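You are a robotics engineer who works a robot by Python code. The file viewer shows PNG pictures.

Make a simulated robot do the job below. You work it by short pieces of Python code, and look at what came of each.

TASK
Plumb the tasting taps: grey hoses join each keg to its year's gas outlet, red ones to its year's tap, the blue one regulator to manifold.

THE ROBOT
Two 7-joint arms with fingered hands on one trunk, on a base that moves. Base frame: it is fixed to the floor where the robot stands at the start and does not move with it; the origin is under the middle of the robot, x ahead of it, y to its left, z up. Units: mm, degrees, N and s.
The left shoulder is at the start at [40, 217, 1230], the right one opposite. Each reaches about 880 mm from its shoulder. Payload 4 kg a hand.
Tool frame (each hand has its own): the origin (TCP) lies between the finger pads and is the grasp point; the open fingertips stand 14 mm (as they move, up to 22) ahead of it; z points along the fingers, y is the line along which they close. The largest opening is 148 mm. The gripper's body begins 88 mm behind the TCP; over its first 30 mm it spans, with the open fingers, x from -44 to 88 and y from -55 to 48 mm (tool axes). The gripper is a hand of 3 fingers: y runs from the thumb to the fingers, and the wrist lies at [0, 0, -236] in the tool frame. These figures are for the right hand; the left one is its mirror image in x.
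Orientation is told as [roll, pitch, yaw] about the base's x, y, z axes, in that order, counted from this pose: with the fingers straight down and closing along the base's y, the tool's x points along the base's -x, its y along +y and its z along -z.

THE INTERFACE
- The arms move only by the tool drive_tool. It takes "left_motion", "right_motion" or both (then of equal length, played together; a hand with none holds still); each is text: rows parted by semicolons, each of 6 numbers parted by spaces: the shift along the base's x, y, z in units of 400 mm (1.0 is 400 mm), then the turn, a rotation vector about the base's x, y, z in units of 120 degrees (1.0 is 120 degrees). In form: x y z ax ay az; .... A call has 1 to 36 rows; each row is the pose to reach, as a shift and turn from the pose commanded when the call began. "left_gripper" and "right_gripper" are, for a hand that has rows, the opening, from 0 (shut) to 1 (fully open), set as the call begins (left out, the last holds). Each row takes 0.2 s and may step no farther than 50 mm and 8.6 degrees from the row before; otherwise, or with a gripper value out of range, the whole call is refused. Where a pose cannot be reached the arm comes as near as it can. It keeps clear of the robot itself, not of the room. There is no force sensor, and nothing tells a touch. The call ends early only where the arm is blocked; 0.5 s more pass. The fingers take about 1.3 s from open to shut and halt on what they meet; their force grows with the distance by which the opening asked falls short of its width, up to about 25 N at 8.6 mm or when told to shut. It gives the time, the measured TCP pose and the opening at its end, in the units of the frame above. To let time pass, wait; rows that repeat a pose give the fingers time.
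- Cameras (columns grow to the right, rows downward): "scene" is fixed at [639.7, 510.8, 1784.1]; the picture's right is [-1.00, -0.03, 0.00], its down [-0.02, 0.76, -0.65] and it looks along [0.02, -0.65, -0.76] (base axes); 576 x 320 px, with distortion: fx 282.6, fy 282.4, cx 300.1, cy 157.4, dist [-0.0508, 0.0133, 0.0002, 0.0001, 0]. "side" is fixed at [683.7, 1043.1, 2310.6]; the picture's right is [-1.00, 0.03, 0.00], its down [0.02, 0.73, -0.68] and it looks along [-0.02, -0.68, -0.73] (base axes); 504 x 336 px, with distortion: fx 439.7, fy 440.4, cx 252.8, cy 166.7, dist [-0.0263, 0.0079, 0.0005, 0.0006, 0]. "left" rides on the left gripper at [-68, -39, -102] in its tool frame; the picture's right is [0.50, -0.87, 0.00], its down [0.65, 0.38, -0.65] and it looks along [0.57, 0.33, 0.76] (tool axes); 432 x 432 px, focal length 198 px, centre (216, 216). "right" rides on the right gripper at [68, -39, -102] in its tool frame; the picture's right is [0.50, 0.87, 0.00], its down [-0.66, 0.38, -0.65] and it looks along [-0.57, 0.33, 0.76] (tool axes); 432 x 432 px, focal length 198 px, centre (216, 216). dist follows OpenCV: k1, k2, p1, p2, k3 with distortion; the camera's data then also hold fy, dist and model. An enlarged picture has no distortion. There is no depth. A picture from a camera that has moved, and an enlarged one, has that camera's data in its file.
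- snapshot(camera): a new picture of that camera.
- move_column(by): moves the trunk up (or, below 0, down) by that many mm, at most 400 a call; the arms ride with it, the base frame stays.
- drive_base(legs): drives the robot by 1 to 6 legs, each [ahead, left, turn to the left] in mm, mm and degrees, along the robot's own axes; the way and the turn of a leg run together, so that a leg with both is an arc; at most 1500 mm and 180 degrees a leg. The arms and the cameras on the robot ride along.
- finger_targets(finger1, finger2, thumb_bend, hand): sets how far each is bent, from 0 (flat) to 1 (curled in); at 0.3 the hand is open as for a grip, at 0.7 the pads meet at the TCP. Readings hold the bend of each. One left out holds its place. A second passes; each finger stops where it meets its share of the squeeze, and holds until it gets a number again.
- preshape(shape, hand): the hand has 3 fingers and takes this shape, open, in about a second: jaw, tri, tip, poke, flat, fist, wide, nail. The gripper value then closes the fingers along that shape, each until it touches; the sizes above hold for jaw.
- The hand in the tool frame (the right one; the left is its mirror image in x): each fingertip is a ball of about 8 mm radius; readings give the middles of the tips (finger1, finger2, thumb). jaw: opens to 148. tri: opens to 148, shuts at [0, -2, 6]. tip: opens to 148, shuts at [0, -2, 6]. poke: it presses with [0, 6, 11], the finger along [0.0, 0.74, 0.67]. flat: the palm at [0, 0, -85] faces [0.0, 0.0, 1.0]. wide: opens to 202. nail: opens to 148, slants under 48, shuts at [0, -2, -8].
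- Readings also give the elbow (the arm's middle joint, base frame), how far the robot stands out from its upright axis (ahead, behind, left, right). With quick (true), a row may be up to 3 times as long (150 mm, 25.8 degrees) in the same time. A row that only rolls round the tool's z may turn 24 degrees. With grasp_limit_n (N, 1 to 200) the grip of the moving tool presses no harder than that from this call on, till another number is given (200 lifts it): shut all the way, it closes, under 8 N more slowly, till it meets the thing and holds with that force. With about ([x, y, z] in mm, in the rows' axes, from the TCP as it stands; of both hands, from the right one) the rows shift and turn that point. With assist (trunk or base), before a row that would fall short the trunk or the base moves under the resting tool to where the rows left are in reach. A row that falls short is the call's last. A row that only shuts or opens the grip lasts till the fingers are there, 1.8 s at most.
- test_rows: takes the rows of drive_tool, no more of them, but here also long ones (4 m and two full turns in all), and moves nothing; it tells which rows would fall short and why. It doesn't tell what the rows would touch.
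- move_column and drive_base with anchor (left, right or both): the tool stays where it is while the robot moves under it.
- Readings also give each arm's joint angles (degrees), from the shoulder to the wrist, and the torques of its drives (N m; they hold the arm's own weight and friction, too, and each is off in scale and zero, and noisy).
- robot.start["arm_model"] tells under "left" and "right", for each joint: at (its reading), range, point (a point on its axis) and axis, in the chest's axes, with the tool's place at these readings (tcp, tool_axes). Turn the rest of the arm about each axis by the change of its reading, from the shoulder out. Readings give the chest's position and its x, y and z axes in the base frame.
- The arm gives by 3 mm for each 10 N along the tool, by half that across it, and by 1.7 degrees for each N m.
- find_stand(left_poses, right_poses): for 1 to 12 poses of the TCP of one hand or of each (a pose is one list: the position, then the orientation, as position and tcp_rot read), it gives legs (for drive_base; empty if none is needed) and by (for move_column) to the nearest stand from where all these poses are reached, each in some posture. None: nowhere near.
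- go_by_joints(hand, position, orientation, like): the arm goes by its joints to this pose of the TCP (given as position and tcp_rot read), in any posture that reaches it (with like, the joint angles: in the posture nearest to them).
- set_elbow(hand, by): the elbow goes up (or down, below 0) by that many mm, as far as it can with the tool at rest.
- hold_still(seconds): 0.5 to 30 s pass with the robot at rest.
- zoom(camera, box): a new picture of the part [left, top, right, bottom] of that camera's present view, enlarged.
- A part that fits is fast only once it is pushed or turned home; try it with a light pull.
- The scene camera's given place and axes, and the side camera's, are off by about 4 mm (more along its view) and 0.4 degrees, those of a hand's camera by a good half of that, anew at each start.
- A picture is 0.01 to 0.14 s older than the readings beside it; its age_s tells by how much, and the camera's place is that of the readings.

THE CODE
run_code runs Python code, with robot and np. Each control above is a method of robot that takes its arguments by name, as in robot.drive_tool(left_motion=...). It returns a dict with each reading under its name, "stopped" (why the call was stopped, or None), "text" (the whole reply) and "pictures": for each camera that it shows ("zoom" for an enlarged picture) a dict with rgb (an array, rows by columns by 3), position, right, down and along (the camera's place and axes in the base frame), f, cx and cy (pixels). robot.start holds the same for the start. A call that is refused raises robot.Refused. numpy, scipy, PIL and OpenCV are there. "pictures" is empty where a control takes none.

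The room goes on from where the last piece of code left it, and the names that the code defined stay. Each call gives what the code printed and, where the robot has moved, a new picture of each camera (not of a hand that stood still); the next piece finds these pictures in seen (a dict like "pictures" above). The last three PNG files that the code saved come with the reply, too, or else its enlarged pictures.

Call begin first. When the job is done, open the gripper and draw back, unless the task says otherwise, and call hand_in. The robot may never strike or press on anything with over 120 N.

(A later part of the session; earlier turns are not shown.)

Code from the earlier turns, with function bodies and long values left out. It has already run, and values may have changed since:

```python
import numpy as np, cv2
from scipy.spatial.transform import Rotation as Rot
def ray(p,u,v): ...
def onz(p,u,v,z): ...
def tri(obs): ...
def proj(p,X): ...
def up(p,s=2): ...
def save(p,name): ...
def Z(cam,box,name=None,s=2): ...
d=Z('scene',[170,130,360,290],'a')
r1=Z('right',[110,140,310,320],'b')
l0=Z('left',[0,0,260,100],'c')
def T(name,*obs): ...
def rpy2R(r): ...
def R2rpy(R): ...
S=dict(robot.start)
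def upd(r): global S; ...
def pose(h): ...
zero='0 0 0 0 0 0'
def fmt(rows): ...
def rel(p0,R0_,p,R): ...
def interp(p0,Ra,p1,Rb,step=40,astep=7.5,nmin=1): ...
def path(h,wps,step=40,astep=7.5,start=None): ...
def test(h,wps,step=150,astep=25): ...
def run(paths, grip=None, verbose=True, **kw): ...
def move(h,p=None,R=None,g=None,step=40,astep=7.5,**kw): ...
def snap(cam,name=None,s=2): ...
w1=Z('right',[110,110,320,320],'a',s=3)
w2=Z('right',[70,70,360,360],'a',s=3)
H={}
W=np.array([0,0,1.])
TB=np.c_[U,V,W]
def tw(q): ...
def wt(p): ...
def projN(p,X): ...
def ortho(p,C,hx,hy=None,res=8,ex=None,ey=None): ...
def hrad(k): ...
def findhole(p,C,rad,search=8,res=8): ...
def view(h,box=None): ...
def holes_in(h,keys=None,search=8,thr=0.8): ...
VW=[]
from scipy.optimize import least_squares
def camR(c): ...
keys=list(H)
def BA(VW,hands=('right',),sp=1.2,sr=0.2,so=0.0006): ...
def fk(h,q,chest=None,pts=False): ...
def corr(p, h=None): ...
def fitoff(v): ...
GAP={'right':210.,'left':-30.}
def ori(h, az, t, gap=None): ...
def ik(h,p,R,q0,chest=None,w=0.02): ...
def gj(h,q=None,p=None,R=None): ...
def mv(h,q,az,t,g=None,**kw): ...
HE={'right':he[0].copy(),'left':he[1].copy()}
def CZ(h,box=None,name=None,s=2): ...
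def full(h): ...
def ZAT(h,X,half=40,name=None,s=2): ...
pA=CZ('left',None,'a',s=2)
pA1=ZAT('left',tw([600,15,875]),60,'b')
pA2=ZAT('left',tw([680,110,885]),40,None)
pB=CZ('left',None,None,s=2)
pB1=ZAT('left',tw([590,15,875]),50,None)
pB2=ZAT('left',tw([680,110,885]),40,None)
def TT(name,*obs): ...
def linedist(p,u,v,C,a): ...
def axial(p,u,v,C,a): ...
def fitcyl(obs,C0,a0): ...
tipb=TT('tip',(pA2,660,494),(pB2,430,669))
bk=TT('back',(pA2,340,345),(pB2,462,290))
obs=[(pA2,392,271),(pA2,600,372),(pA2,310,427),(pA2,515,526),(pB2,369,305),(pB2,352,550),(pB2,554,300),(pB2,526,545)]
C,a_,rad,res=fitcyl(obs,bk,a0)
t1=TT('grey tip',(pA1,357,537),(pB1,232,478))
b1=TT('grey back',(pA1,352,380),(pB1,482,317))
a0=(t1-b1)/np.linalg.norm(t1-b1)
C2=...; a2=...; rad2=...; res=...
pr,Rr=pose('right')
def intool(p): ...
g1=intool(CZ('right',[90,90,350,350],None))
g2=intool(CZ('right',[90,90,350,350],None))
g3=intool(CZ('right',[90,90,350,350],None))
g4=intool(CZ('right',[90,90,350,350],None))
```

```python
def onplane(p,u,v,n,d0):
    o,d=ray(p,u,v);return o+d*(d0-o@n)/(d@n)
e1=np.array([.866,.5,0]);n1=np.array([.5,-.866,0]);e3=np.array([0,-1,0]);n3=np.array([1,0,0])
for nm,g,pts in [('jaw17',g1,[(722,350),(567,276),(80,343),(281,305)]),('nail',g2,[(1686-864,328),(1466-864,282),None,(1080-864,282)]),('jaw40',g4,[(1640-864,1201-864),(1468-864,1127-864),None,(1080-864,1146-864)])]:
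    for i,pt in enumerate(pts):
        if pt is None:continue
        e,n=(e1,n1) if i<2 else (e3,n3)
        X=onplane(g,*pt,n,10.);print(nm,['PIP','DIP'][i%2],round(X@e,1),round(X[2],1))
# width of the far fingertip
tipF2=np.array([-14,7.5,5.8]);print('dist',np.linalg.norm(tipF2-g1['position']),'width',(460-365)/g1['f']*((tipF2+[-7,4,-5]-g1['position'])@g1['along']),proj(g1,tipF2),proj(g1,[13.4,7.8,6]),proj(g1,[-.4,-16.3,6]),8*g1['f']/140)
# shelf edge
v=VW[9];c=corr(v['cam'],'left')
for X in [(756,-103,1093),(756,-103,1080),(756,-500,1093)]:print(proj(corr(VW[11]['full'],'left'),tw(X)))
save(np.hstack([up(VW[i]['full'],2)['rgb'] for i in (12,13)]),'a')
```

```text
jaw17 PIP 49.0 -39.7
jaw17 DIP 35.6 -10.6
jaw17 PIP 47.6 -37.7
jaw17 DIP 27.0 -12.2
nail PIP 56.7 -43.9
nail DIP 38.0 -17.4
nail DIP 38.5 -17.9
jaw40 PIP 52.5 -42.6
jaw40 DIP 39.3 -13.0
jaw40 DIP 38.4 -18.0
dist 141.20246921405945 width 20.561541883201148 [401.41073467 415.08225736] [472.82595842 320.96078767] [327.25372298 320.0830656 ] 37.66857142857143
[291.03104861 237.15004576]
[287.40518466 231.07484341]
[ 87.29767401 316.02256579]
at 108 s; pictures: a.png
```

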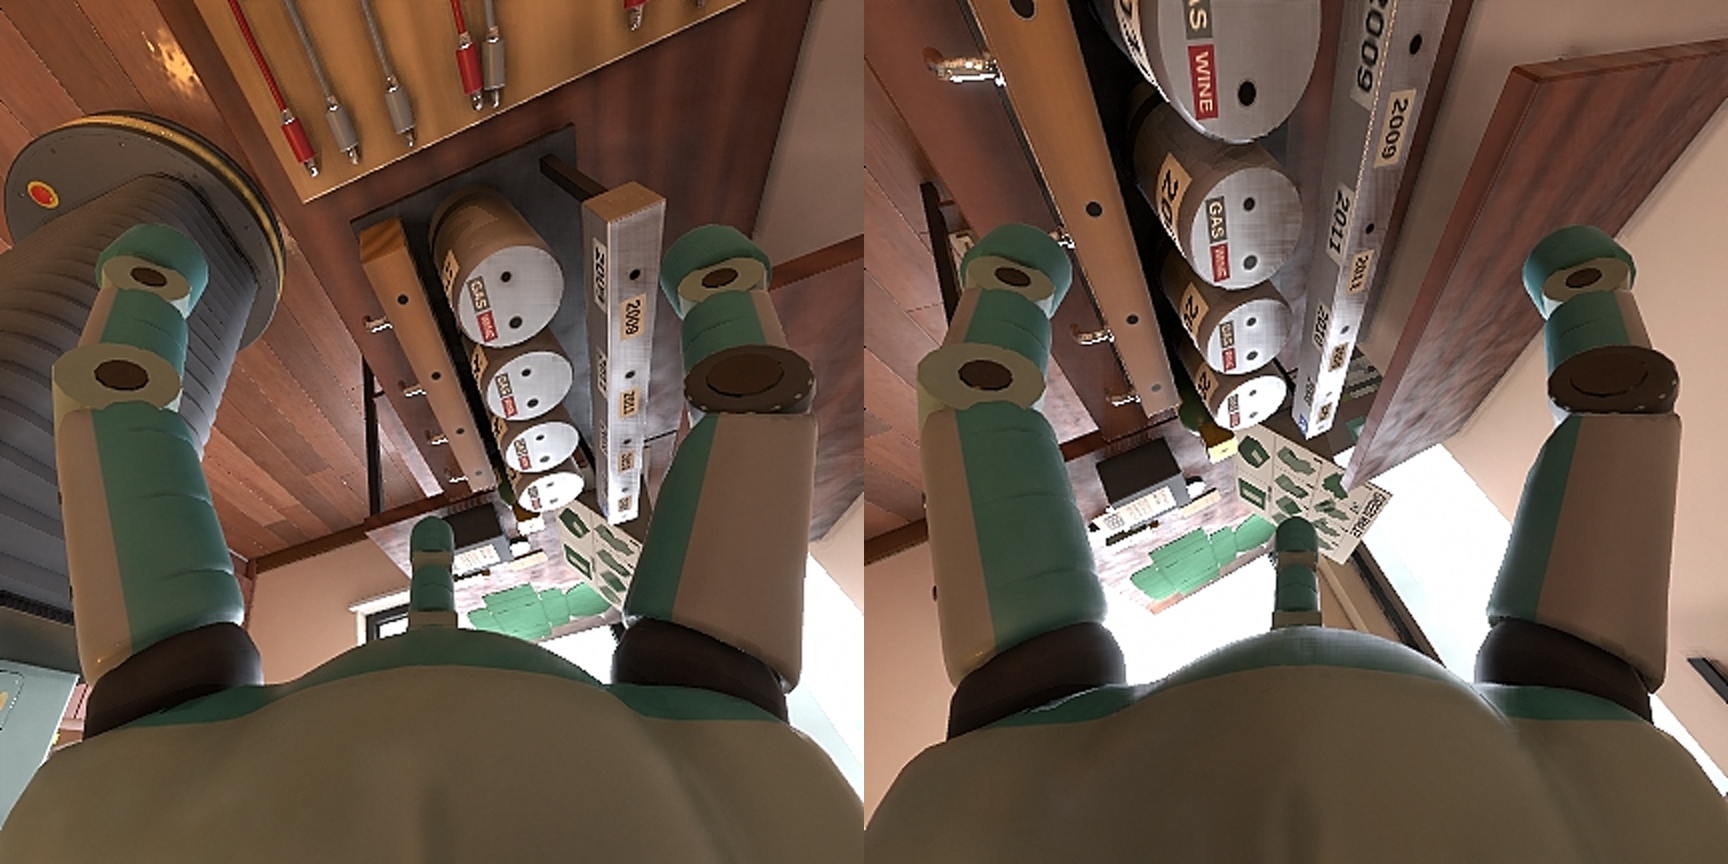

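```python
MOUNT={}
for h in('right','left'):
    ps=[];Rs=[]
    for v in VW:
        if v['hand']==h:
            t,R=v['tcp'];ps.append(R.T@(v['cam']['position']-t));Rs.append(R.T@camR(v['cam']))
    MOUNT[h]=(np.median(ps,0),Rot.from_matrix(np.array(Rs)).mean().as_matrix());print(h,MOUNT[h][0],np.std(ps,0),MOUNT[h][1].T.round(4))
def corr(p,h):
    e=HE[h];q=dict(p);Rc=camR(p);Rt=Rc@MOUNT[h][1].T;q['tcp']=(np.array(p['position'])-Rt@MOUNT[h][0],Rt);q['hand']=h
    q['position']=np.array(p['position'])+Rc@e[:3];Rc=Rc@Rot.from_rotvec(e[3:],degrees=True).as_matrix()
    q['right'],q['down'],q['along']=Rc.T;return q
FIX={}
def fixc(p,h):
    if h in HE:return corr(p,h)
    q=dict(p)
    if h in FIX:q['position']=FIX[h][0];q['right'],q['down'],q['along']=FIX[h][1].T
    return q
def CZ(h,box=None,name=None,s=2):
    p=fixc(robot.zoom(camera=h,box=[int(round(b)) for b in (box if box is not None else [0,0,432,432])])['pictures']['zoom'],h)
    if s!=1:p=up(p,s)
    if name:save(p,name)
    return p
def full(h): return fixc(robot.snapshot(camera=h)['pictures'][h],h)
W1=corr(w1,'right');W2=corr(w2,'right');V13=corr(up(VW[13]['full'],2),'left');V12=corr(up(VW[12]['full'],2),'left')
TT('shelf top',(W1,1083,985),(W2,968,810),(V13,1535-864,80));TT('shelf low',(W1,1076,953),(W2,967,788),(V13,1513-864,68))
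TT('shelf far end',(W2,192,810),(V13,1356-864,491))
TT('shelf back',(W1,947,1234),(W2,941,960))
def onzt(p,u,v,z):return wt(onz(p,u,v,z)).round(1)
print('manifold',[onzt(W1,*x,1035) for x in[(123,735),(136,799),(1166,803),(1140,860)]])
print('tapbar',[onzt(W1,*x,945) for x in[(236,229),(248,332),(1248,321),(1207,413)]])
print('keg',[onzt(W1,*x,1010) for x in[(600,530),(600,679),(496,597),(712,600)]])
print('reg',[onzt(W1,*x,1002) for x in[(32,420),(53,503),(157,509),(143,428)]])
print('board',[onzt(V12,*x,866) for x in[(305,201)]],'table',onzt(W2,95,175,856),onzt(W2,1100,35,856),onzt(W2,1200,678,856))
mv('left',[420,150,1300],-30,0);mv('right',[420,-480,1280],0,10)
for h,box in(('scene',[275,55,365,165]),('side',[235,70,315,180])):
    z=CZ(h,box,None,s=1);obs={}
    for k in keys:
        X,sc,im=findhole(z,H[k],hrad(k),search=22,res=3)
        obs[k]=(X,sc)
    print(h,{k:(wt(v[0]-H[k])[:2].round().tolist(),round(v[1],2)) for k,v in obs.items()})
    globals()['z_'+h]=(z,obs)
```

```text
right [  68.8957645   -38.97072389 -101.04111293] [0.74407247 0.9031022  0.31332458] [[ 5.005e-01  8.657e-01 -2.000e-04]
 [-6.553e-01  3.787e-01 -6.535e-01]
 [-5.657e-01  3.272e-01  7.569e-01]]
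left [ -68.16411371  -38.26044858 -101.06350118] [0.86361851 1.20881028 0.4764911 ] [[ 5.001e-01 -8.660e-01 -5.000e-04]
 [ 6.551e-01  3.787e-01 -6.537e-01]
 [ 5.663e-01  3.266e-01  7.567e-01]]
shelf top [ 757.6 -100.9 1096.1] [1.5, 0.7, 0.9]
shelf low [ 756.4 -100.4 1083.5] [0.7, 0.3, 0.8]
shelf far end [ 774.8 -560.  1092.6] [5.3, 5.3]
shelf back [ 969.1  -99.5 1095.4] [1.1, 1.1]
manifold [array([ 723.3, -467.1, 1035. ]), array([ 759.2, -468.7, 1035. ]), array([ 722.2,  -62. , 1035. ]), array([ 757.,  -60., 1035.])]
tapbar [array([ 560.3, -427.4,  945. ]), array([ 599.2, -428. ,  945. ]), array([560.3, -62.8, 945. ]), array([598.5, -63. , 945. ])]
keg [array([ 629.9, -293.3, 1010. ]), array([ 700.2, -288.9, 1010. ]), array([ 663.4, -329.6, 1010. ]), array([ 657.2, -250.3, 1010. ])]
reg [array([ 608.8, -486.4, 1002. ]), array([ 642.3, -487. , 1002. ]), array([ 641.4, -450.7, 1002. ]), array([ 608.4, -449.7, 1002. ])]
board [array([526.5, -20.9, 866. ])] table [ 491.9 -548.1  856. ] [501.5 -41.9 856. ] [974.3 123.9 856. ]
left at [ 444.1   -4.8 1298.9] [0.0, 0.0, 99.9] err 2.5 mm 0.0 deg gap 147.5 J [137.9, 48.8, -102.9, 93.2, -114.7, 145.0, 19.9]
right at [ 227.  -595.1 1278.2] [-5.0, -8.6, 10.2] err 3.1 mm 0.1 deg gap 39.6 J [151.1, 53.7, -120.9, 103.4, -99.6, 117.7, 63.2]
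scene {'T3': ([23.0, -11.0], 0.84), 'T2': ([22.0, -10.0], 0.97), 'T1': ([21.0, -9.0], 0.97), 'T0': ([21.0, -8.0], 0.97), 'R': ([22.0, -12.0], 0.92), 'K3w': ([23.0, -12.0], 0.97), 'K3g': ([22.0, -11.0], 0.96), 'K2w': ([22.0, -11.0], 0.96), 'K2g': ([22.0, -10.0], 0.97), 'K1w': ([22.0, -10.0], 0.97), 'K1g': ([21.0, -9.0], 0.97), 'K0w': ([21.0, -9.0], 0.96), 'K0g': ([21.0, -8.0], 0.98), 'Min': ([22.0, -14.0], 0.77), 'M3': ([23.0, -13.0], 0.9), 'M2': ([23.0, -12.0], 0.96), 'M1': ([22.0, -10.0], 0.96), 'M0': ([21.0, -9.0], 0.95)}
side {'T3': ([1.0, 1.0], 0.95), 'T2': ([1.0, 1.0], 0.97), 'T1': ([1.0, 1.0], 0.96), 'T0': ([1.0, 1.0], 0.97), 'R': ([1.0, 1.0], 0.95), 'K3w': ([1.0, 1.0], 0.94), 'K3g': ([1.0, 1.0], 0.96), 'K2w': ([1.0, 1.0], 0.94), 'K2g': ([1.0, 1.0], 0.97), 'K1w': ([1.0, 1.0], 0.94), 'K1g': ([1.0, 1.0], 0.97), 'K0w': ([1.0, 1.0], 0.94), 'K0g': ([1.0, 1.0], 0.98), 'Min': ([1.0, 2.0], 0.93), 'M3': ([1.0, 2.0], 0.97), 'M2': ([1.0, 1.0], 0.96), 'M1': ([1.0, 1.0], 0.96), 'M0': ([0.0, 1.0], 0.96)}
at 112 s; pictures: scene, right, left, side, 226_zoom.png, 227_zoom.png
```

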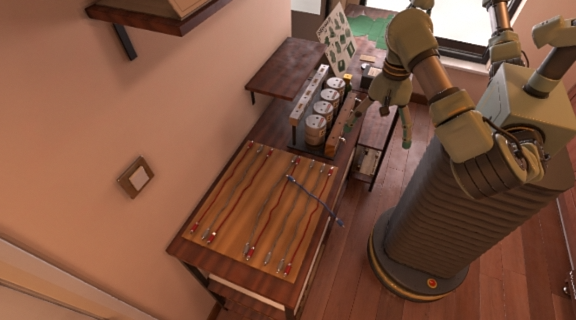

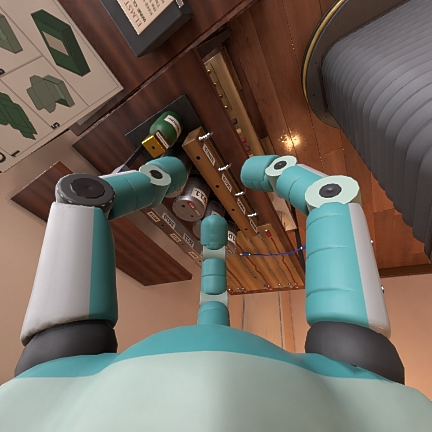

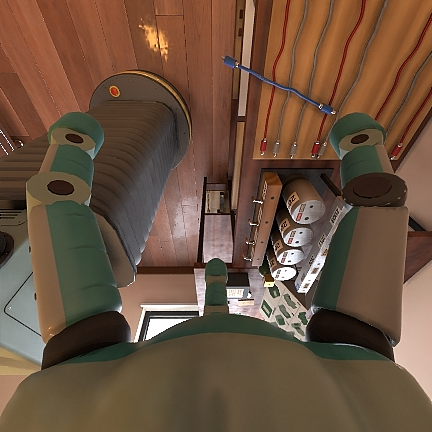

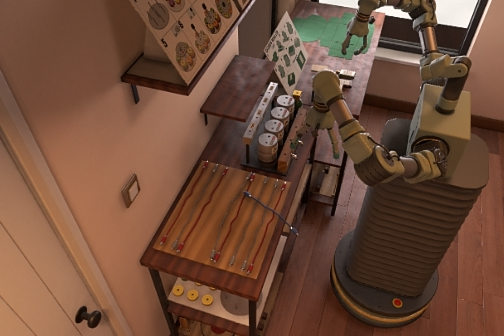

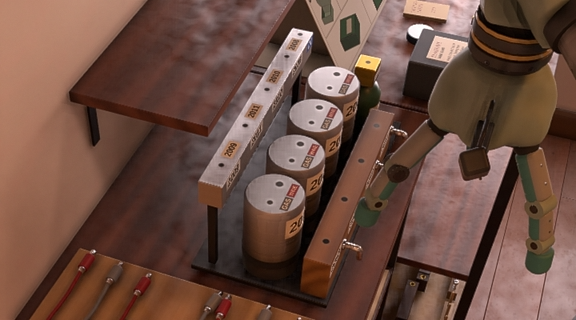

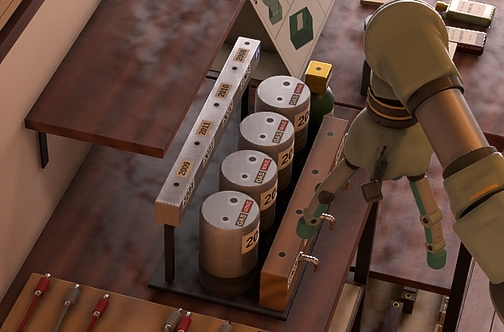

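```python
for h in('right','left'):
    sg=1 if h=='right' else -1;MOUNT[h]=(np.array([68.2*sg,-39.2,-101.5]),MOUNT[h][1])
for h in('scene','side'):
    z,obs=globals()['z_'+h];Rc=camR(z);pc=z['position']
    ob=[]
    for k,(X,sc) in obs.items():
        if sc>0.93:d_=Rc.T@(X-pc);ob.append((H[k],d_[:2]/d_[2]))
    def f(x):
        R=Rc@Rot.from_rotvec(x[3:],degrees=True).as_matrix();res=[]
        for X,o in ob:d_=R.T@(X-pc-x[:3]);res+=list((d_[:2]/d_[2]-o)/0.0003)
        return np.r_[res,x[:3]/6,x[3:]/0.5]
    s=least_squares(f,np.zeros(6),loss='soft_l1');print(h,s.x.round(2),np.std(s.fun[:-6]));FIX[h]=(pc+s.x[:3],Rc@Rot.from_rotvec(s.x[3:],degrees=True).as_matrix())
r=robot.snapshot(camera='right');print([k for k in r],r['text'][:300])
KV=[-103.4,-197.4,-291.4,-385.4]
BOX={'table':([492,-550,820],[974,580,856]),'board':([524,-23,856],[930,470,866]),'tap':([560,-428,860],[599,-63,945]),'taps':([520,-425,895],[560,-115,935]),'man':([723,-469,1003],[759,-61,1035]),
'reg':([607,-487,970],[643,-450,1002]),'bottle':([597,-497,860],[653,-440,972]),'shelf':([756,-570,1083],[975,-100,1096]),'wall':([972,-2000,0],[1100,2000,2500]),'card':([640,-800,860],[950,-545,1200]),'table2':([400,-1500,800],[974,-550,860]),'box2':([450,-760,860],[600,-600,960])}
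def envd(Q):
    Q=np.atleast_2d(Q);out={}
    for k,(lo,hi) in BOX.items():
        d=np.maximum(np.array(lo)-Q,Q-np.array(hi));out[k]=np.linalg.norm(np.maximum(d,0),axis=1)+np.minimum(d.max(1),0)
    for i,v in enumerate(KV):
        d=np.c_[np.hypot(Q[:,0]-661,Q[:,1]-v)-42,Q[:,2]-1010];out['keg%d'%i]=np.linalg.norm(np.maximum(d,0),axis=1)+np.minimum(d.max(1),0)
    return out
def hand_spheres(h,r=16.3):
    rr=np.ones(3)*r if np.isscalar(r) else r;sg=1 if h=='right' else -1;out=[]
    for az,rt in zip((30,150,270),rr):
        e=np.array([sg*np.cos(np.radians(az)),np.sin(np.radians(az)),0]);t=(rt-16)/66
        J=[(rt,6,8.5),(31+t*45,-11-t*5,10),(48+t*20,-39-t*5,11),(38,-88,12)]
        for a,b in zip(J[:-1],J[1:]):
            for s in(0,.33,.66):
                c=np.array(a)*(1-s)+np.array(b)*s;out.append([*(e*c[0]+[0,0,c[1]]),c[2]])
        out.append([*(e*30+[0,0,-110]),24])
    out+=[[0,0,-125,42],[0,0,-165,36],[0,0,-200,38],[0,0,-236,48],[sg*72,-41,-108,20],[sg*55,-32,-135,12]]
    return np.array(out)
def clear(h,p,R,r=16.3,n=3):
    sp=hand_spheres(h,r);Q=(sp[:,:3]@R.T+p)@TB;d={k:float((v-sp[:,3]).min()) for k,v in envd(Q).items()}
    return [(k,round(d[k],1)) for k in sorted(d,key=d.get)[:n]]
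for az in(0,20,40,60):
  for t in(20,25,30,35):
    R=ori('right',az,t);p=H['M2']+W*19-R@[0,0,6];print(az,t,clear('right',p,R),clear('right',p,R,24,1))
```

```text
scene [-4.68  4.12  1.15 -0.44  0.62 -0.12] 0.23965692559445514
side [1.18 1.96 1.48 0.02 0.05 0.07] 0.13988751851701087
['stopped', 'text', 'taken', 'pictures'] taken
0 20 [('shelf', -3.7), ('man', 4.9), ('keg2', 36.0)] [('shelf', -5.5)]
0 25 [('shelf', -1.0), ('man', 3.6), ('keg2', 34.4)] [('shelf', -2.7)]
0 30 [('shelf', 1.8), ('man', 2.3), ('keg2', 32.3)] [('man', -1.0)]
0 35 [('man', 1.1), ('shelf', 3.4), ('keg2', 30.0)] [('man', -3.1)]
20 20 [('shelf', -12.3), ('man', 4.9), ('keg2', 36.7)] [('shelf', -13.5)]
20 25 [('shelf', -11.6), ('man', 3.6), ('keg2', 35.0)] [('shelf', -14.3)]
20 30 [('shelf', -9.0), ('man', 2.3), ('keg2', 33.0)] [('shelf', -11.7)]
20 35 [('shelf', -6.3), ('man', 1.1), ('keg2', 30.5)] [('shelf', -8.9)]
40 20 [('shelf', -12.3), ('man', 4.9), ('keg2', 38.5)] [('shelf', -13.5)]
40 25 [('shelf', -12.9), ('man', 3.6), ('keg2', 37.2)] [('shelf', -14.3)]
40 30 [('shelf', -13.2), ('man', 2.3), ('keg2', 35.4)] [('shelf', -14.8)]
40 35 [('shelf', -13.4), ('man', 1.1), ('keg2', 33.0)] [('shelf', -15.1)]
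60 20 [('shelf', -12.3), ('man', 4.9), ('keg2', 41.2)] [('shelf', -13.5)]
60 25 [('shelf', -12.9), ('man', 3.6), ('keg2', 40.4)] [('shelf', -14.3)]
60 30 [('shelf', -13.2), ('man', 2.3), ('keg2', 39.5)] [('shelf', -14.8)]
60 35 [('shelf', -13.4), ('man', 1.1), ('keg2', 38.1)] [('shelf', -15.1)]
at 112 s; pictures: none, as the robot has not moved
```

```python
from scipy.ndimage import map_coordinates, gaussian_filter
def unit(a): a=np.array(a,float);return a/np.linalg.norm(a)
RB,LB,LP=8.0,26.0,12.0
def contour(p,C,a,pr):
    o=p['position'];w=(o-C)-((o-C)@a)*a;d=np.linalg.norm(w);e=w/d;n=np.cross(a,e);ax=(o-C)@a
    L=[] # (s,r,phi,ds,dphi,kind)
    al=np.arccos(min(RB/d,1));ap=np.arccos(min(pr/d,1))
    for sg in(1,-1):
        for s in np.linspace(-1.5,-LB+1.5,16):L.append((s,RB,sg*al,1,0,0))
        s0=1+max(0,-ax/d)*np.sqrt(RB**2-pr**2)
        if s0<LP-2.5:
            for s in np.linspace(s0,LP-2,max(2,int((LP-2-s0)*1.2))):L.append((s,pr,sg*ap,1,0,1))
        for s in np.linspace(-LB-6.5,-LB-1.5,4):L.append((s,5.0+(s+LB)/7.5*0.9,sg*np.pi/2,1,0,2))
    for ph in np.linspace(-al*.85,al*.85,14):
        L.append((-0.15,RB-0.15,ph if ax<0 else ph+np.pi,0,1,3))
        if abs(np.sin(ph))>0.66 or ax>-LB:L.append((-LB+.15,RB-0.15,ph+np.pi if ax<-LB else ph,0,1,4))
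    if 1+max(0,-ax/d)*(RB-pr)<LP:
        for ph in np.linspace(-.8,.8,5):L.append((LP-0.3,pr-1.2,ph if ax<0 else ph+np.pi,0,1,5))
    return np.array(L),e
def cpts(p,C,a,L):
    o=p['position'];w=(o-C)-((o-C)@a)*a;e=unit(w);n=np.cross(a,e)
    rad=np.cos(L[:,2:3])*e+np.sin(L[:,2:3])*n;tan=-np.sin(L[:,2:3])*e+np.cos(L[:,2:3])*n
    X=C+L[:,0:1]*a+L[:,1:2]*rad;Tn=L[:,3:4]*a+L[:,4:5]*tan
    return X,Tn
def tealmask(rgb):
    f=rgb.astype(np.float32);m=(f[...,1]>f[...,0]*1.12+3)&(f[...,1]>f[...,2]*0.8)
    return cv2.morphologyEx(m.astype(np.uint8),cv2.MORPH_OPEN,np.ones((3,3),np.uint8))
def fitplug(pics,C,a,pr=3.0,ranges=(3,2,1.2,0.7,0.5),prior=(5,20),extra=None,wpin=1.0):
    C0=np.array(C,float);a0=unit(a);b1=unit(np.cross(a0,[.3,.5,.8]));b2=np.cross(a0,b1);x=np.zeros(5)
    def g(x):
        a=unit(a0+np.radians(x[3])*b1+np.radians(x[4])*b2);return C0-13*a0+x[:3]+13*a,a
    pre=[]
    for p in pics:
        im=np.log(p['rgb'].astype(np.float32)+15);sc=p['f']/((C0-p['position'])@p['along'])
        im=gaussian_filter(im,(max(.8,.11*sc),)*2+(0,));tm=cv2.dilate(tealmask(p['rgb']),np.ones((int(sc*1.0)|1,)*2,np.uint8));pre.append((im,tm,sc))
    for rg in ranges:
      for rep in range(2):
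        C,a=g(x);M=[]
        for p,(im,tm,sc) in zip(pics,pre):
            L,e=contour(p,C,a,pr);X,Tn=cpts(p,C,a,L);uv=projN(p,X);t=projN(p,X+.1*Tn)-uv;t/=np.linalg.norm(t,axis=1)[:,None]+1e-9;nn=np.c_[-t[:,1],t[:,0]]
            ss=np.arange(-rg*sc-1,rg*sc+1.01,.5);prof=0
            for k in(-.35,0,.35):
                Q=uv[:,None,:]+nn[:,None,:]*ss[None,:,None]+t[:,None,:]*k*sc*(L[:,3]*1+.3)[:,None,None]
                prof=prof+np.stack([map_coordinates(im[...,c],[Q[...,1],Q[...,0]],order=1,mode='nearest') for c in range(3)],-1)/3
            gr=np.gradient(prof,axis=1);ch=gr-gr.mean(-1,keepdims=True);G=np.sqrt((gr**2).sum(-1)+6*(ch**2).sum(-1))*sc*2
            Q=uv[:,None,:]+nn[:,None,:]*ss[None,:,None];occ=map_coordinates(tm,[Q[...,1],Q[...,0]],order=0,mode='constant',cval=1)>0
            G2=np.where(occ,0,G)*np.exp(-.5*(ss/(rg*sc*.8))**2);j=G2.argmax(1);ii=np.arange(len(j));st=G[ii,j]
            ok=(~occ[ii,j])&(~occ[:,len(ss)//2])&(st>0.25)&(j>0)&(j<len(ss)-1)
            jj=np.clip(j,1,len(ss)-2);ok&=(G[ii,jj]>=G[ii,jj-1]*.98)&(G[ii,jj]>=G[ii,jj+1]*.98)
            wgt=np.array([1,.6*wpin,.3,1,.7,.5*wpin])[L[:,5].astype(int)]*np.minimum(1,st/1.0)**.5
            M.append((p,L[ok],(uv+nn*ss[j][:,None])[ok],nn[ok],sc,wgt[ok]))
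        fs=max(0.12,rg/5)
        def f(x):
            C,a=g(x);r=[]
            for p,L,q,nn,sc,wg in M:
                if len(L):
                    X,_=cpts(p,C,a,L);e=((projN(p,X)-q)*nn).sum(1)/sc/fs*min(1,sc/4)**.5;r.append(np.sign(e)*np.sqrt(np.log1p(e*e))*wg)
            r.append(x[:3]/prior[0]);r.append(x[3:]/prior[1])
            if extra:r.append(extra(C,a))
            return np.concatenate(r)
        s=least_squares(f,x,x_scale=[1,1,1,3,3]);x=s.x
    C,a=g(x);nin=[]
    for p,L,q,nn,sc,wg in M:
        X,_=cpts(p,C,a,L) if len(L) else (np.zeros((0,3)),0);e=((projN(p,X)-q)*nn).sum(1)/sc;nin.append(int((abs(e)<max(.2,.7/sc)).sum()))
    return C,a,nin
def drawplug(p,C,a,pr=3.0,s=1,col=(0,255,0),im=None,marks=()):
    q=up(p,s) if s!=1 else p;im=q['rgb'].copy() if im is None else im;L,e=contour(q,C,a,pr);X,_=cpts(q,C,a,L)
    for u in projN(q,X):cv2.circle(im,(int(u[0]*8),int(u[1]*8)),10,col,-1,cv2.LINE_AA,3)
    for m in marks:
        u=proj(q,m);cv2.drawMarker(im,(int(round(u[0])),int(round(u[1]))),(255,255,0),cv2.MARKER_CROSS,10,1)
    return im
def half(p):
    q=dict(p);q['rgb']=cv2.resize(p['rgb'],None,fx=.5,fy=.5,interpolation=cv2.INTER_AREA);q['f']=p['f']/2;q['cx']=(p['cx']+.5)/2-.5;q['cy']=(p['cy']+.5)/2-.5;return q
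Cb=tw([694,107.5,881.5]);ab=tw([.93,-.35,.1]);ims=[]
for pics in([pA2,pB2],[pA2],[pB2]):
    C,a_,n=fitplug(pics,Cb+[1,1,0],ab);print(wt(C).round(2),wt(a_).round(3),n)
    if len(pics)==2:ims+=[drawplug(half(p),C,a_) for p in pics]
C,a_,n=fitplug([pA1,pB1],tw([582.5,1,874]),tw([0,-1,0]));print(wt(C).round(2),wt(a_).round(3),n)
ims+=[drawplug(half(p),C,a_) for p in(pA1,pB1)]
save(np.hstack(ims),'a')
```

```text
[694.56 106.97 881.16] [ 0.935 -0.347  0.069] [55, 40]
[694.1  107.35 882.84] [ 0.934 -0.342  0.101] [65]
[692.66 107.15 883.  ] [ 0.931 -0.352  0.097] [62]
[582.39   2.81 876.7 ] [ 0.002 -0.999 -0.039] [9, 57]
at 112 s; pictures: a.png
```

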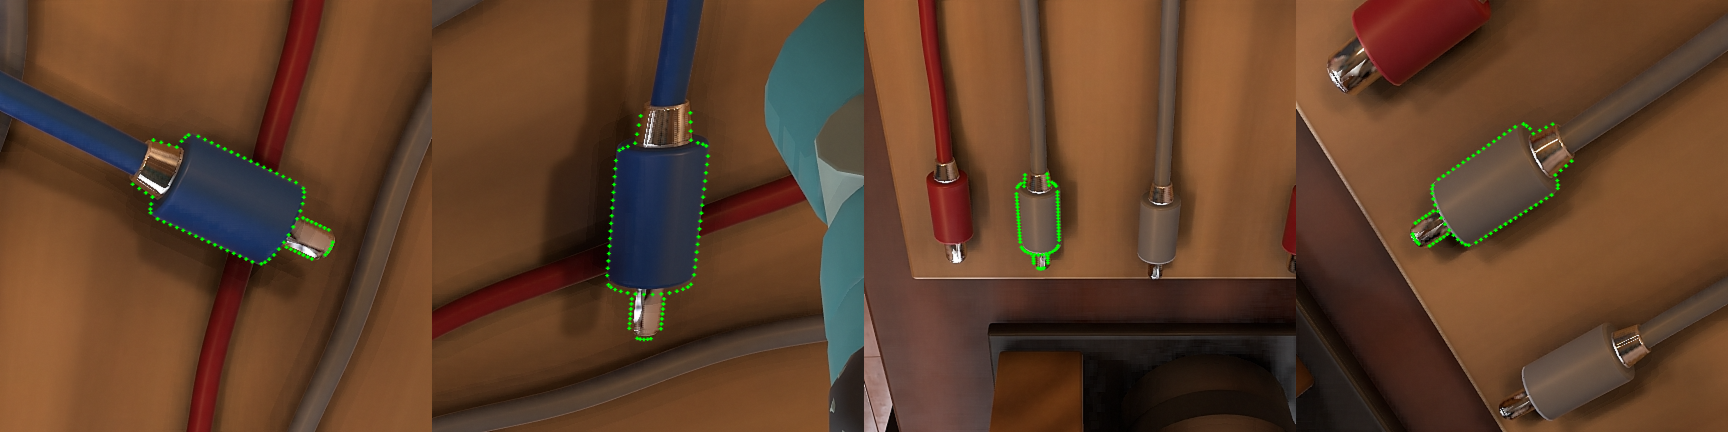

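```python
def settle(t=0.5): upd(robot.hold_still(seconds=t))
o1=fixc(d,'scene') if isinstance(d,dict) else None
l0c=corr(l0,'left');r1c=corr(r1,'right')
TT('body',(l0c,753,170),(r1c,746,283),(pA,130,15));TT('tip',(l0c,744,210),(r1c,776,264))
print(test('left',[(tw([480,190,1100]),ori('left',-25,-10)),(tw([490,180,950]),ori('left',-25,-25)),(tw([457,194,840]),ori('left',-25,-25))]))
mv('left',[480,190,1100],-25,-10)
mv('left',[490,180,960],-25,-25,g=0.4);settle()
q1=ZAT('left',tw([457,194,833]),50,'a')
```

```text
body [451.  195.4 836.6] [0.8, 0.9, 1.1]
tip [431.2 204.3 822.8] [0.3, 0.3]
every row is in reach
left fingertips at the last pose, as now bent (base frame): [[444.0, 78.0, 870.0], [472.0, -51.0, 819.0], [573.0, 49.0, 819.0]]
left at [ 520.1   10.7 1101.3] [5.1, -8.3, 104.5] err 5.1 mm 0.4 deg gap 147.5 J [111.8, 50.6, -104.5, 90.8, -118.8, 127.0, 29.4]
left at [ 5.199e+02 -2.000e-01  9.589e+02] [13.1, -21.6, 102.4] err 2.5 mm 0.1 deg gap 85.5 J [95.4, 39.8, -110.4, 78.0, -119.6, 122.4, 29.3]
at 116 s; pictures: scene, left, side, a.png
```

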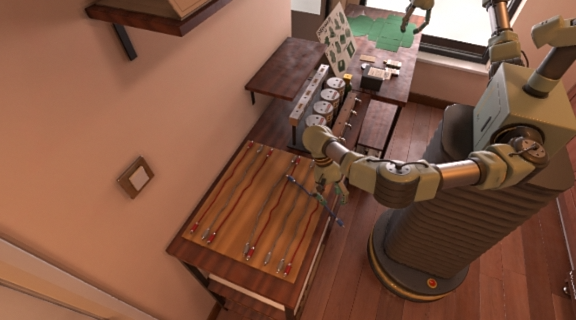

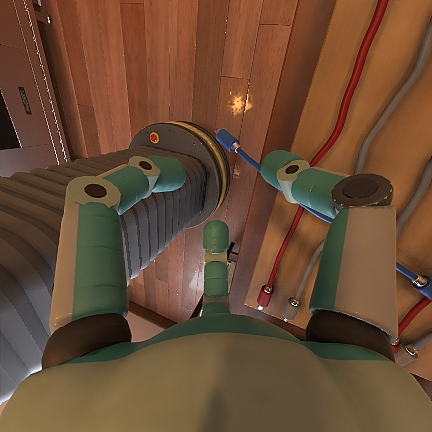

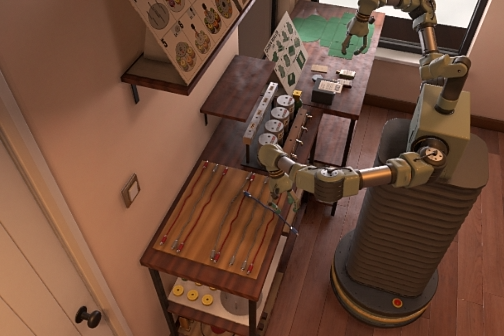

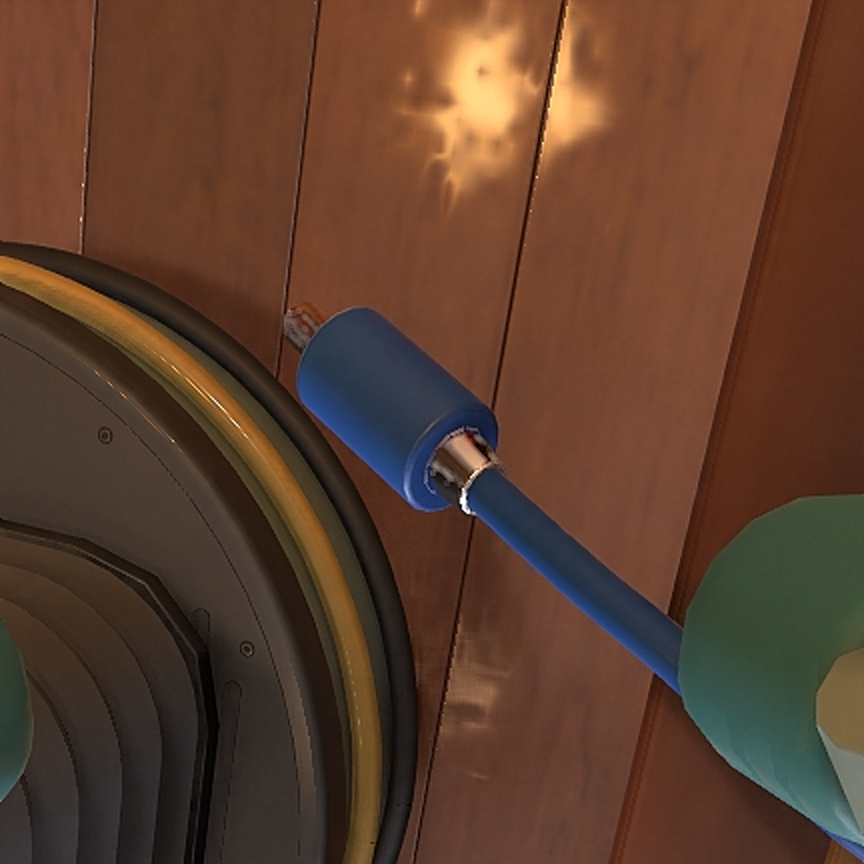

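```python
Cg=tw([441,200,830]);ag=tw(unit([-20,9,-14]))
sc1=ZAT('scene',Cg,27,None,s=1)
C,a_,n=fitplug([half(q1),sc1],Cg,ag,ranges=(5,3,2,1.2,.7,.5));print(wt(C).round(2),wt(a_).round(3),n)
def gvec(h): gam=np.radians(GAP[h]);return np.array([np.cos(gam),np.sin(gam),0])
def grasp_pose(h,C,a,n,th=32,s=21,rho=5):
    n=unit(n-(n@a)*a);t=np.radians(th);z=np.cos(t)*a+np.sin(t)*n;g=-np.sin(t)*a+np.cos(t)*n;m=np.cross(z,g);gam=np.radians(GAP[h])
    x=g*np.cos(gam)-m*np.sin(gam);R=np.c_[x,np.cross(z,x),z]
    return C-s*a-rho*g-6*z,R,n
pg,Rg,ng=grasp_pose('left',C,a_,-W);print(wt(pg),R2rpy(Rg),clear('left',pg,Rg,28))
move('left',pg-35*ng,Rg,g=40/148,step=25);settle()
q2=ZAT('left',C-10*a_,50,None,s=1)
C2,a2,n=fitplug([q2],C,a_);print(wt(C2).round(2),wt(a2).round(3),n, q2['tcp'][0]-(pg-35*ng))
save(np.hstack([drawplug(half(q1),C,a_),drawplug(q2,C2,a2),cv2.resize(drawplug(sc1,C,a_),(778,432))]),'a')
```

```text
[440.6  199.89 826.29] [-0.831  0.304 -0.467] [61, 19]
[456.81312915 193.96467053 843.79688317] [ 16.21032892 -25.80500255 106.08712606] [('table', -15.1), ('board', 1.0), ('keg0', 186.0)]
left at [483.2  37.1 875.7] [16.5, -26.0, 105.9] err 1.7 mm 0.3 deg gap 40.2 J [84.9, 42.6, -110.3, 78.7, -119.7, 117.0, 36.2]
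[441.24 199.77 827.49] [-0.833  0.313 -0.456] [45] [-0.07539446  0.52211173  0.00945445]
at 118 s; pictures: scene, left, side, a.png
```

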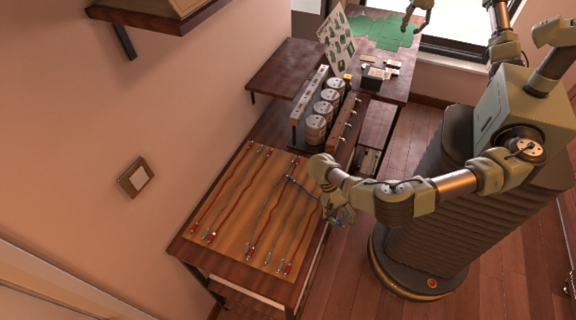

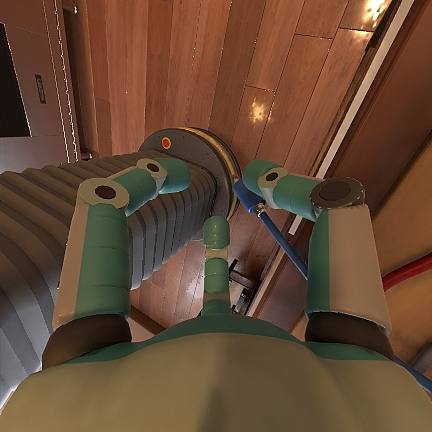

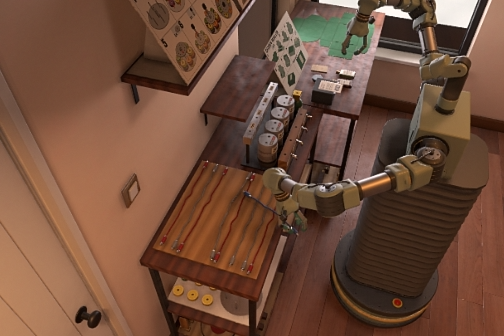

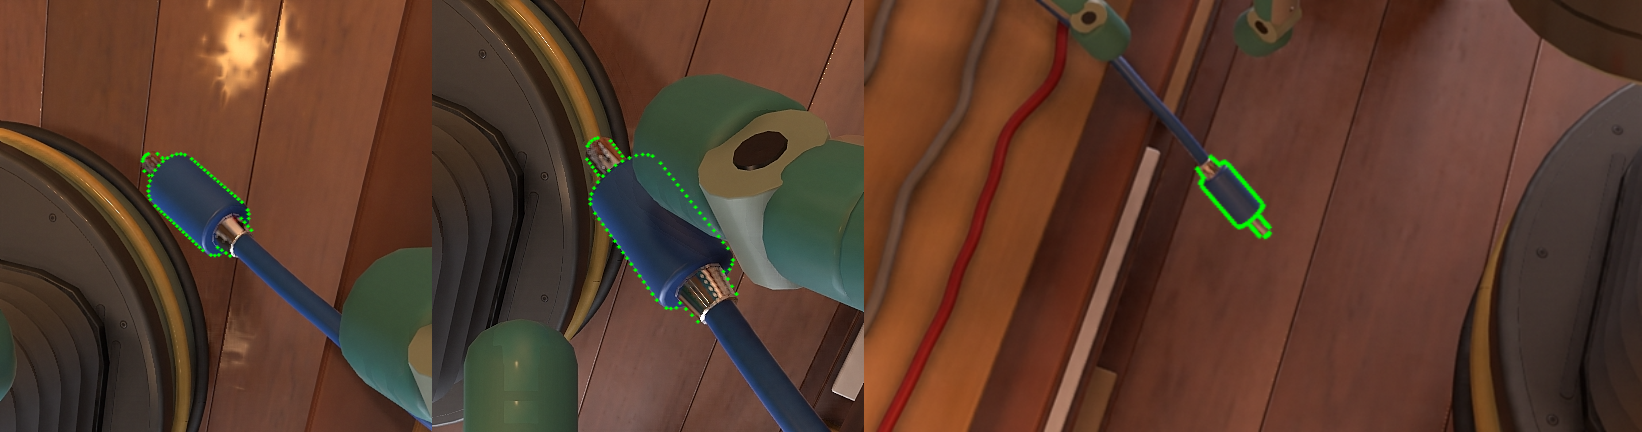

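```python
q3=CZ('left',[190,30,430,270],'a')
for z in(852,856,860,864):
    print(z,onzt(q1,811,0,z),onzt(q1,611,860,z),onzt(W2,1100,35,z),onzt(W2,95,175,z),onzt(pA1,0,570,z),onzt(l0c,218,190,z),onzt(pB,0,300,z))
for th in(32,40,45,50,55):
    pg,Rg,ng=grasp_pose('left',C2,a2,-W,th=th);print(th,clear('left',pg,Rg,26))
```

```text
852 [496.8 248.2 852. ] [497.3 147.5 852. ] [502.8 -40.9 852. ] [ 493.1 -551.3  852. ] [496.  -37.1 852. ] [499.1 532.1 852. ] [ 488.7 -275.6  852. ]
856 [497.3 247.9 856. ] [497.8 149.1 856. ] [501.5 -41.9 856. ] [ 491.9 -548.1  856. ] [497.5 -34.1 856. ] [498.8 529.8 856. ] [ 490.2 -269.7  856. ]
860 [497.8 247.7 860. ] [498.3 150.7 860. ] [500.1 -43.  860. ] [ 490.6 -544.8  860. ] [499.1 -31.1 860. ] [498.6 527.4 860. ] [ 491.8 -263.8  860. ]
864 [498.3 247.5 864. ] [498.8 152.3 864. ] [498.7 -44.  864. ] [ 489.3 -541.5  864. ] [500.6 -28.1 864. ] [498.3 525.1 864. ] [ 493.4 -257.9  864. ]
32 [('table', -14.4), ('board', 0.2), ('keg0', 182.8)]
40 [('table', -10.7), ('board', 5.2), ('tap', 196.9)]
45 [('table', -8.5), ('board', 9.1), ('tap', 202.5)]
50 [('table', -6.6), ('board', 13.1), ('tap', 208.5)]
55 [('table', -4.4), ('board', 17.3), ('tap', 214.1)]
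at 118 s; pictures: a.png
```

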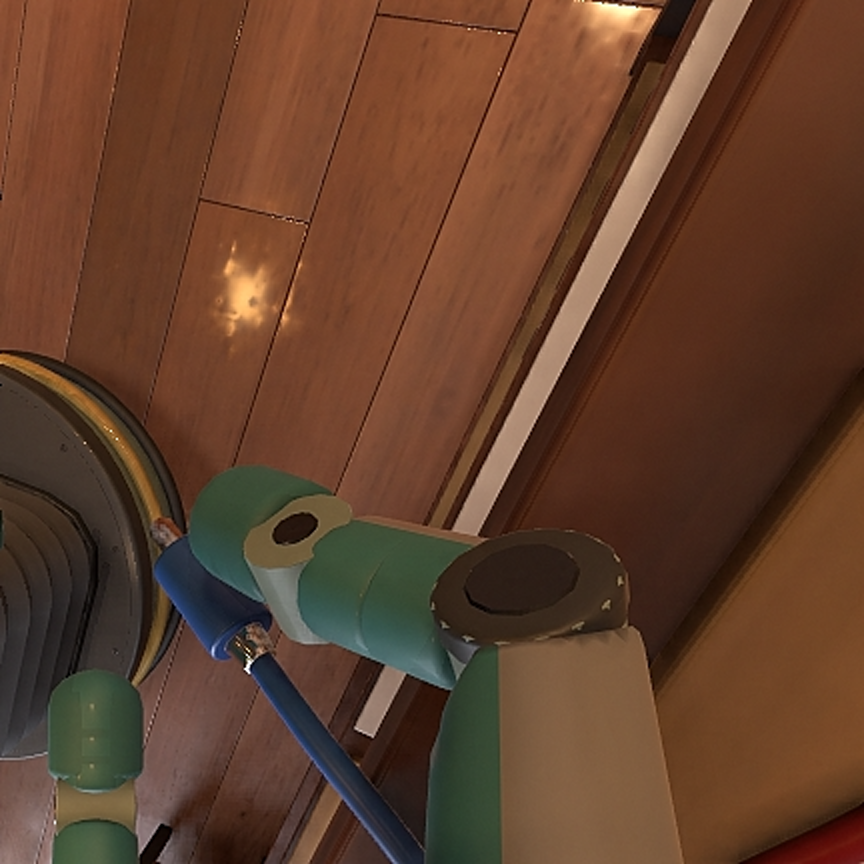

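```python
BOX['table']=([498,-550,825],[974,530,860])
for roll in(-40,-25,-10,0,10,25,40):
    n=Rot.from_rotvec(a2*np.radians(roll)).apply(-W)
    print(roll,[(th,clear('left',*grasp_pose('left',C2,a2,n,th=th)[:2],25,1)[0][1]) for th in(32,40,45,50,55,60)],R2rpy(grasp_pose('left',C2,a2,n,th=45)[1]).round())
```

```text
-40 [(32, -14.4), (40, -7.2), (45, -2.3), (50, 2.7), (55, 6.6), (60, 10.6)] [-27. -25. 140.]
-25 [(32, -6.7), (40, 1.7), (45, 5.0), (50, 8.6), (55, 11.1), (60, 12.8)] [-13. -24. 127.]
-10 [(32, -6.5), (40, -3.9), (45, -1.7), (50, 0.9), (55, 3.5), (60, 6.2)] [  1. -20. 115.]
0 [(32, -11.9), (40, -7.3), (45, -5.6), (50, -3.8), (55, -1.7), (60, 0.6)] [  9. -15. 108.]
10 [(32, -18.1), (40, -13.6), (45, -11.1), (50, -8.8), (55, -6.7), (60, -4.4)] [ 17. -10. 102.]
25 [(32, -23.9), (40, -21.9), (45, -20.2), (50, -18.4), (55, -16.4), (60, -14.1)] [27. -2. 94.]
40 [(32, -25.2), (40, -27.8), (45, -25.6), (50, -23.7), (55, -22.0), (60, -20.6)] [36.  8. 88.]
at 118 s; pictures: none, as the robot has not moved
```

```python
def cpose(h):
    t,R=full(h)['tcp'];S[h+'_position']=t.round(2);S[h+'_tcp_rot']=R2rpy(R);return t,R
def pmove(h,p,R,g=None,step=20,astep=6,it=1,tol=0.5,**kw):
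    cpose(h);r=run({h:path(h,[(p,R)],step,astep)},grip=None if g is None else {h:g},verbose=False,**kw)
    for i in range(it+1):
        t,Rc=cpose(h);e=np.linalg.norm(t-p);er=np.degrees(Rot.from_matrix(Rc@R.T).magnitude())
        if (e<tol and er<0.5) or i==it or r['stopped']:break
        r=run({h:[(np.array(p),R)]},verbose=False)
    return e,er,r['stopped']
n=Rot.from_rotvec(a2*np.radians(-25)).apply(-W)
pg,Rg,ng=grasp_pose('left',C2,a2,n,th=45,s=21,rho=5)
print(pmove('left',pg-40*ng,Rg,g=36/148))
q2=ZAT('left',C2-10*a2,50,None,s=1);C3,a3,nn=fitplug([q2],C2,a2);print(wt(C3).round(2),wt(a3).round(3),nn)
print(pmove('left',pg,Rg,step=10))
q4=ZAT('left',C2-10*a2,50,None,s=1);C4,a4,nn=fitplug([q4],C2,a2);print(wt(C4).round(2),wt(a4).round(3),nn)
save(np.hstack([drawplug(q2,C3,a3),drawplug(q4,C4,a4)]),'a')
```

```text
(np.float64(0.7844872850970314), np.float64(0.4210107179012432), None)
[441.76 200.09 829.23] [-0.833  0.301 -0.464] [49]
(np.float64(0.7110112862971631), np.float64(0.42185359689532587), None)
[441.56 199.85 828.61] [-0.822  0.297 -0.485] [64]
at 122 s; pictures: scene, left, side, a.png
```

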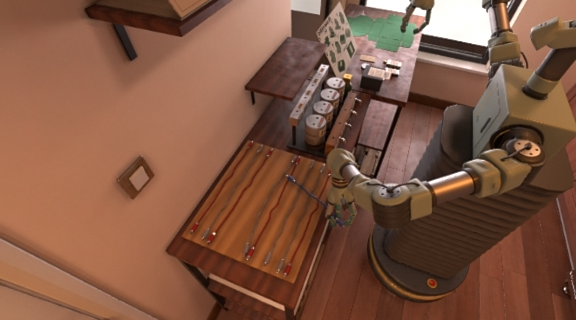

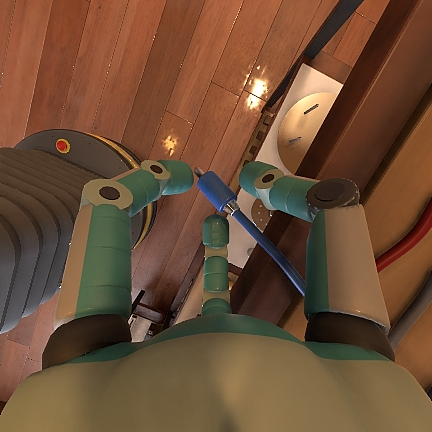

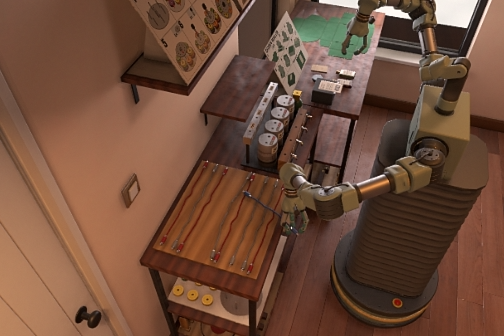

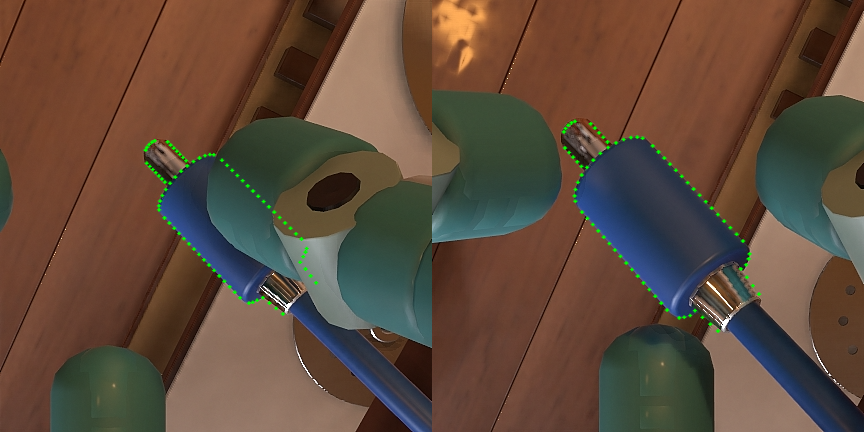

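```python
def ft(h,f1=None,f2=None,th=None):
    kw={k:float(v) for k,v in dict(finger1=f1,finger2=f2,thumb_bend=th).items() if v is not None}
    r=upd(robot.finger_targets(hand=h,**kw));t=np.array(S[h+'_fingertips']);print(r['stopped'],S[h+'_bend'],'r',np.hypot(t[:,0],t[:,1]).round(1),t.tolist());return r
IH={}
def describe(h,Ct,at):
    g=gvec(h);m=np.cross([0,0,1],g);th=np.degrees(np.arctan2(-at@g,at[2]));side=np.degrees(np.arcsin(at@m))
    t=np.array(S[h+'_fingertips']);s=[float(-(x-Ct)@at) for x in t];dd=[float(np.linalg.norm(np.cross(x-Ct,at))) for x in t]
    k=(6-Ct[2])/at[2];X=Ct+k*at
    print(h,'theta %.1f side %.1f'%(th,side),'s',np.round(s,1),'d',np.round(dd,1),'rho %.1f lat %.1f'%(X@g,X@m),'tip',(Ct+12*at).round(1))
def inhand(h,Ct=None,at=None,pr=3.0,ranges=(3,2,1.2,.7,.5),half_=42):
    if Ct is None:Ct,at=IH[h]
    t,R=cpose(h);p=ZAT(h,t+R@(Ct-9*at),half_,None,s=1);t,R=p['tcp']
    C,a,n=fitplug([p],t+R@Ct,R@at,pr,ranges=ranges);Ct=R.T@(C-t);at=R.T@a;IH[h]=(Ct,at);print('inliers',n,end=' ');describe(h,Ct,at)
    return drawplug(p,C,a,pr),p
t,R=q4['tcp'];IH['left']=(R.T@(C4-t),R.T@a4);describe('left',*IH['left'])
ft('left',0.64,0.74,0.74)
im1,_=inhand('left');save(im1,'a')
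```

```text
left theta 43.4 side 1.7 s [-1.6 25.7 25.7] d [21.7 25.  22. ] rho 3.9 lat -1.3 tip [-15.3   8.4  28.5]
None [0.64, 0.69, 0.73] r [17.9 11.6  1. ] [[-15.6, 8.8, 6.0], [9.9, 6.1, 4.2], [0.7, -0.7, 1.9]]
inliers [10] left theta 73.5 side -5.8 s [-1.6 22.3 17.5] d [ 7.9 12.9  5.5] rho 4.0 lat -2.9 tip [-25.1   7.6  14.8]
at 124 s; pictures: scene, left, side, a.png
```

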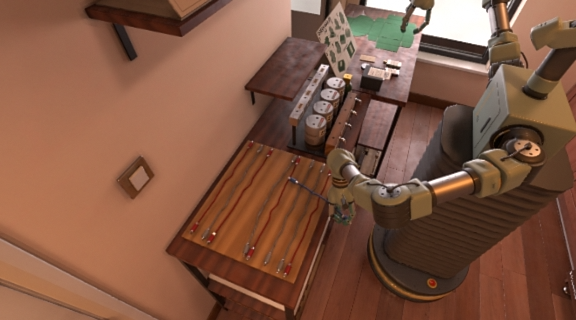

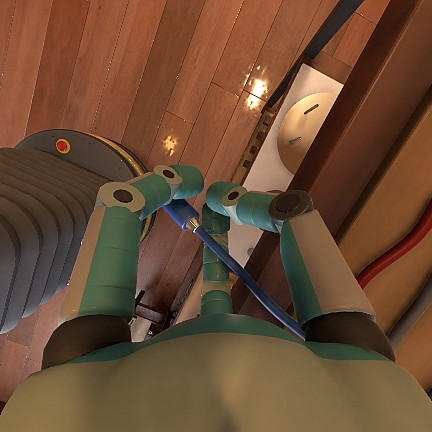

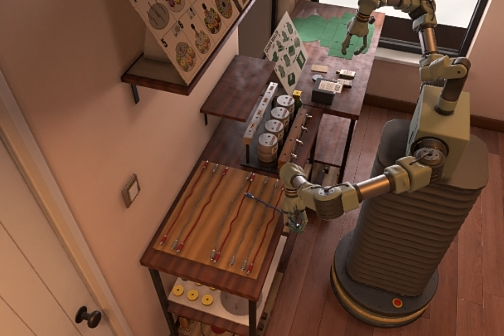

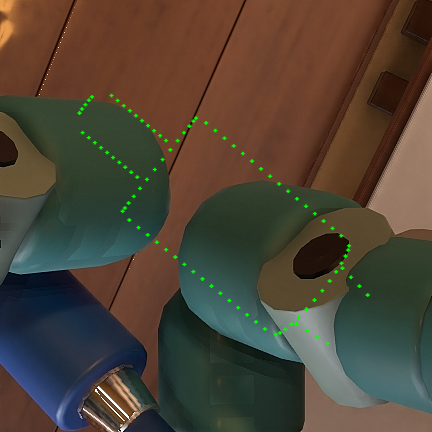

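```python
q5=CZ('left',[120,130,320,330],'a')
sc1=ZAT('scene',tw([500,180,860]),50,'b')
sd1=ZAT('side',tw([500,180,860]),45,'c')
```

```text
at 124 s; pictures: a.png, b.png, c.png
```

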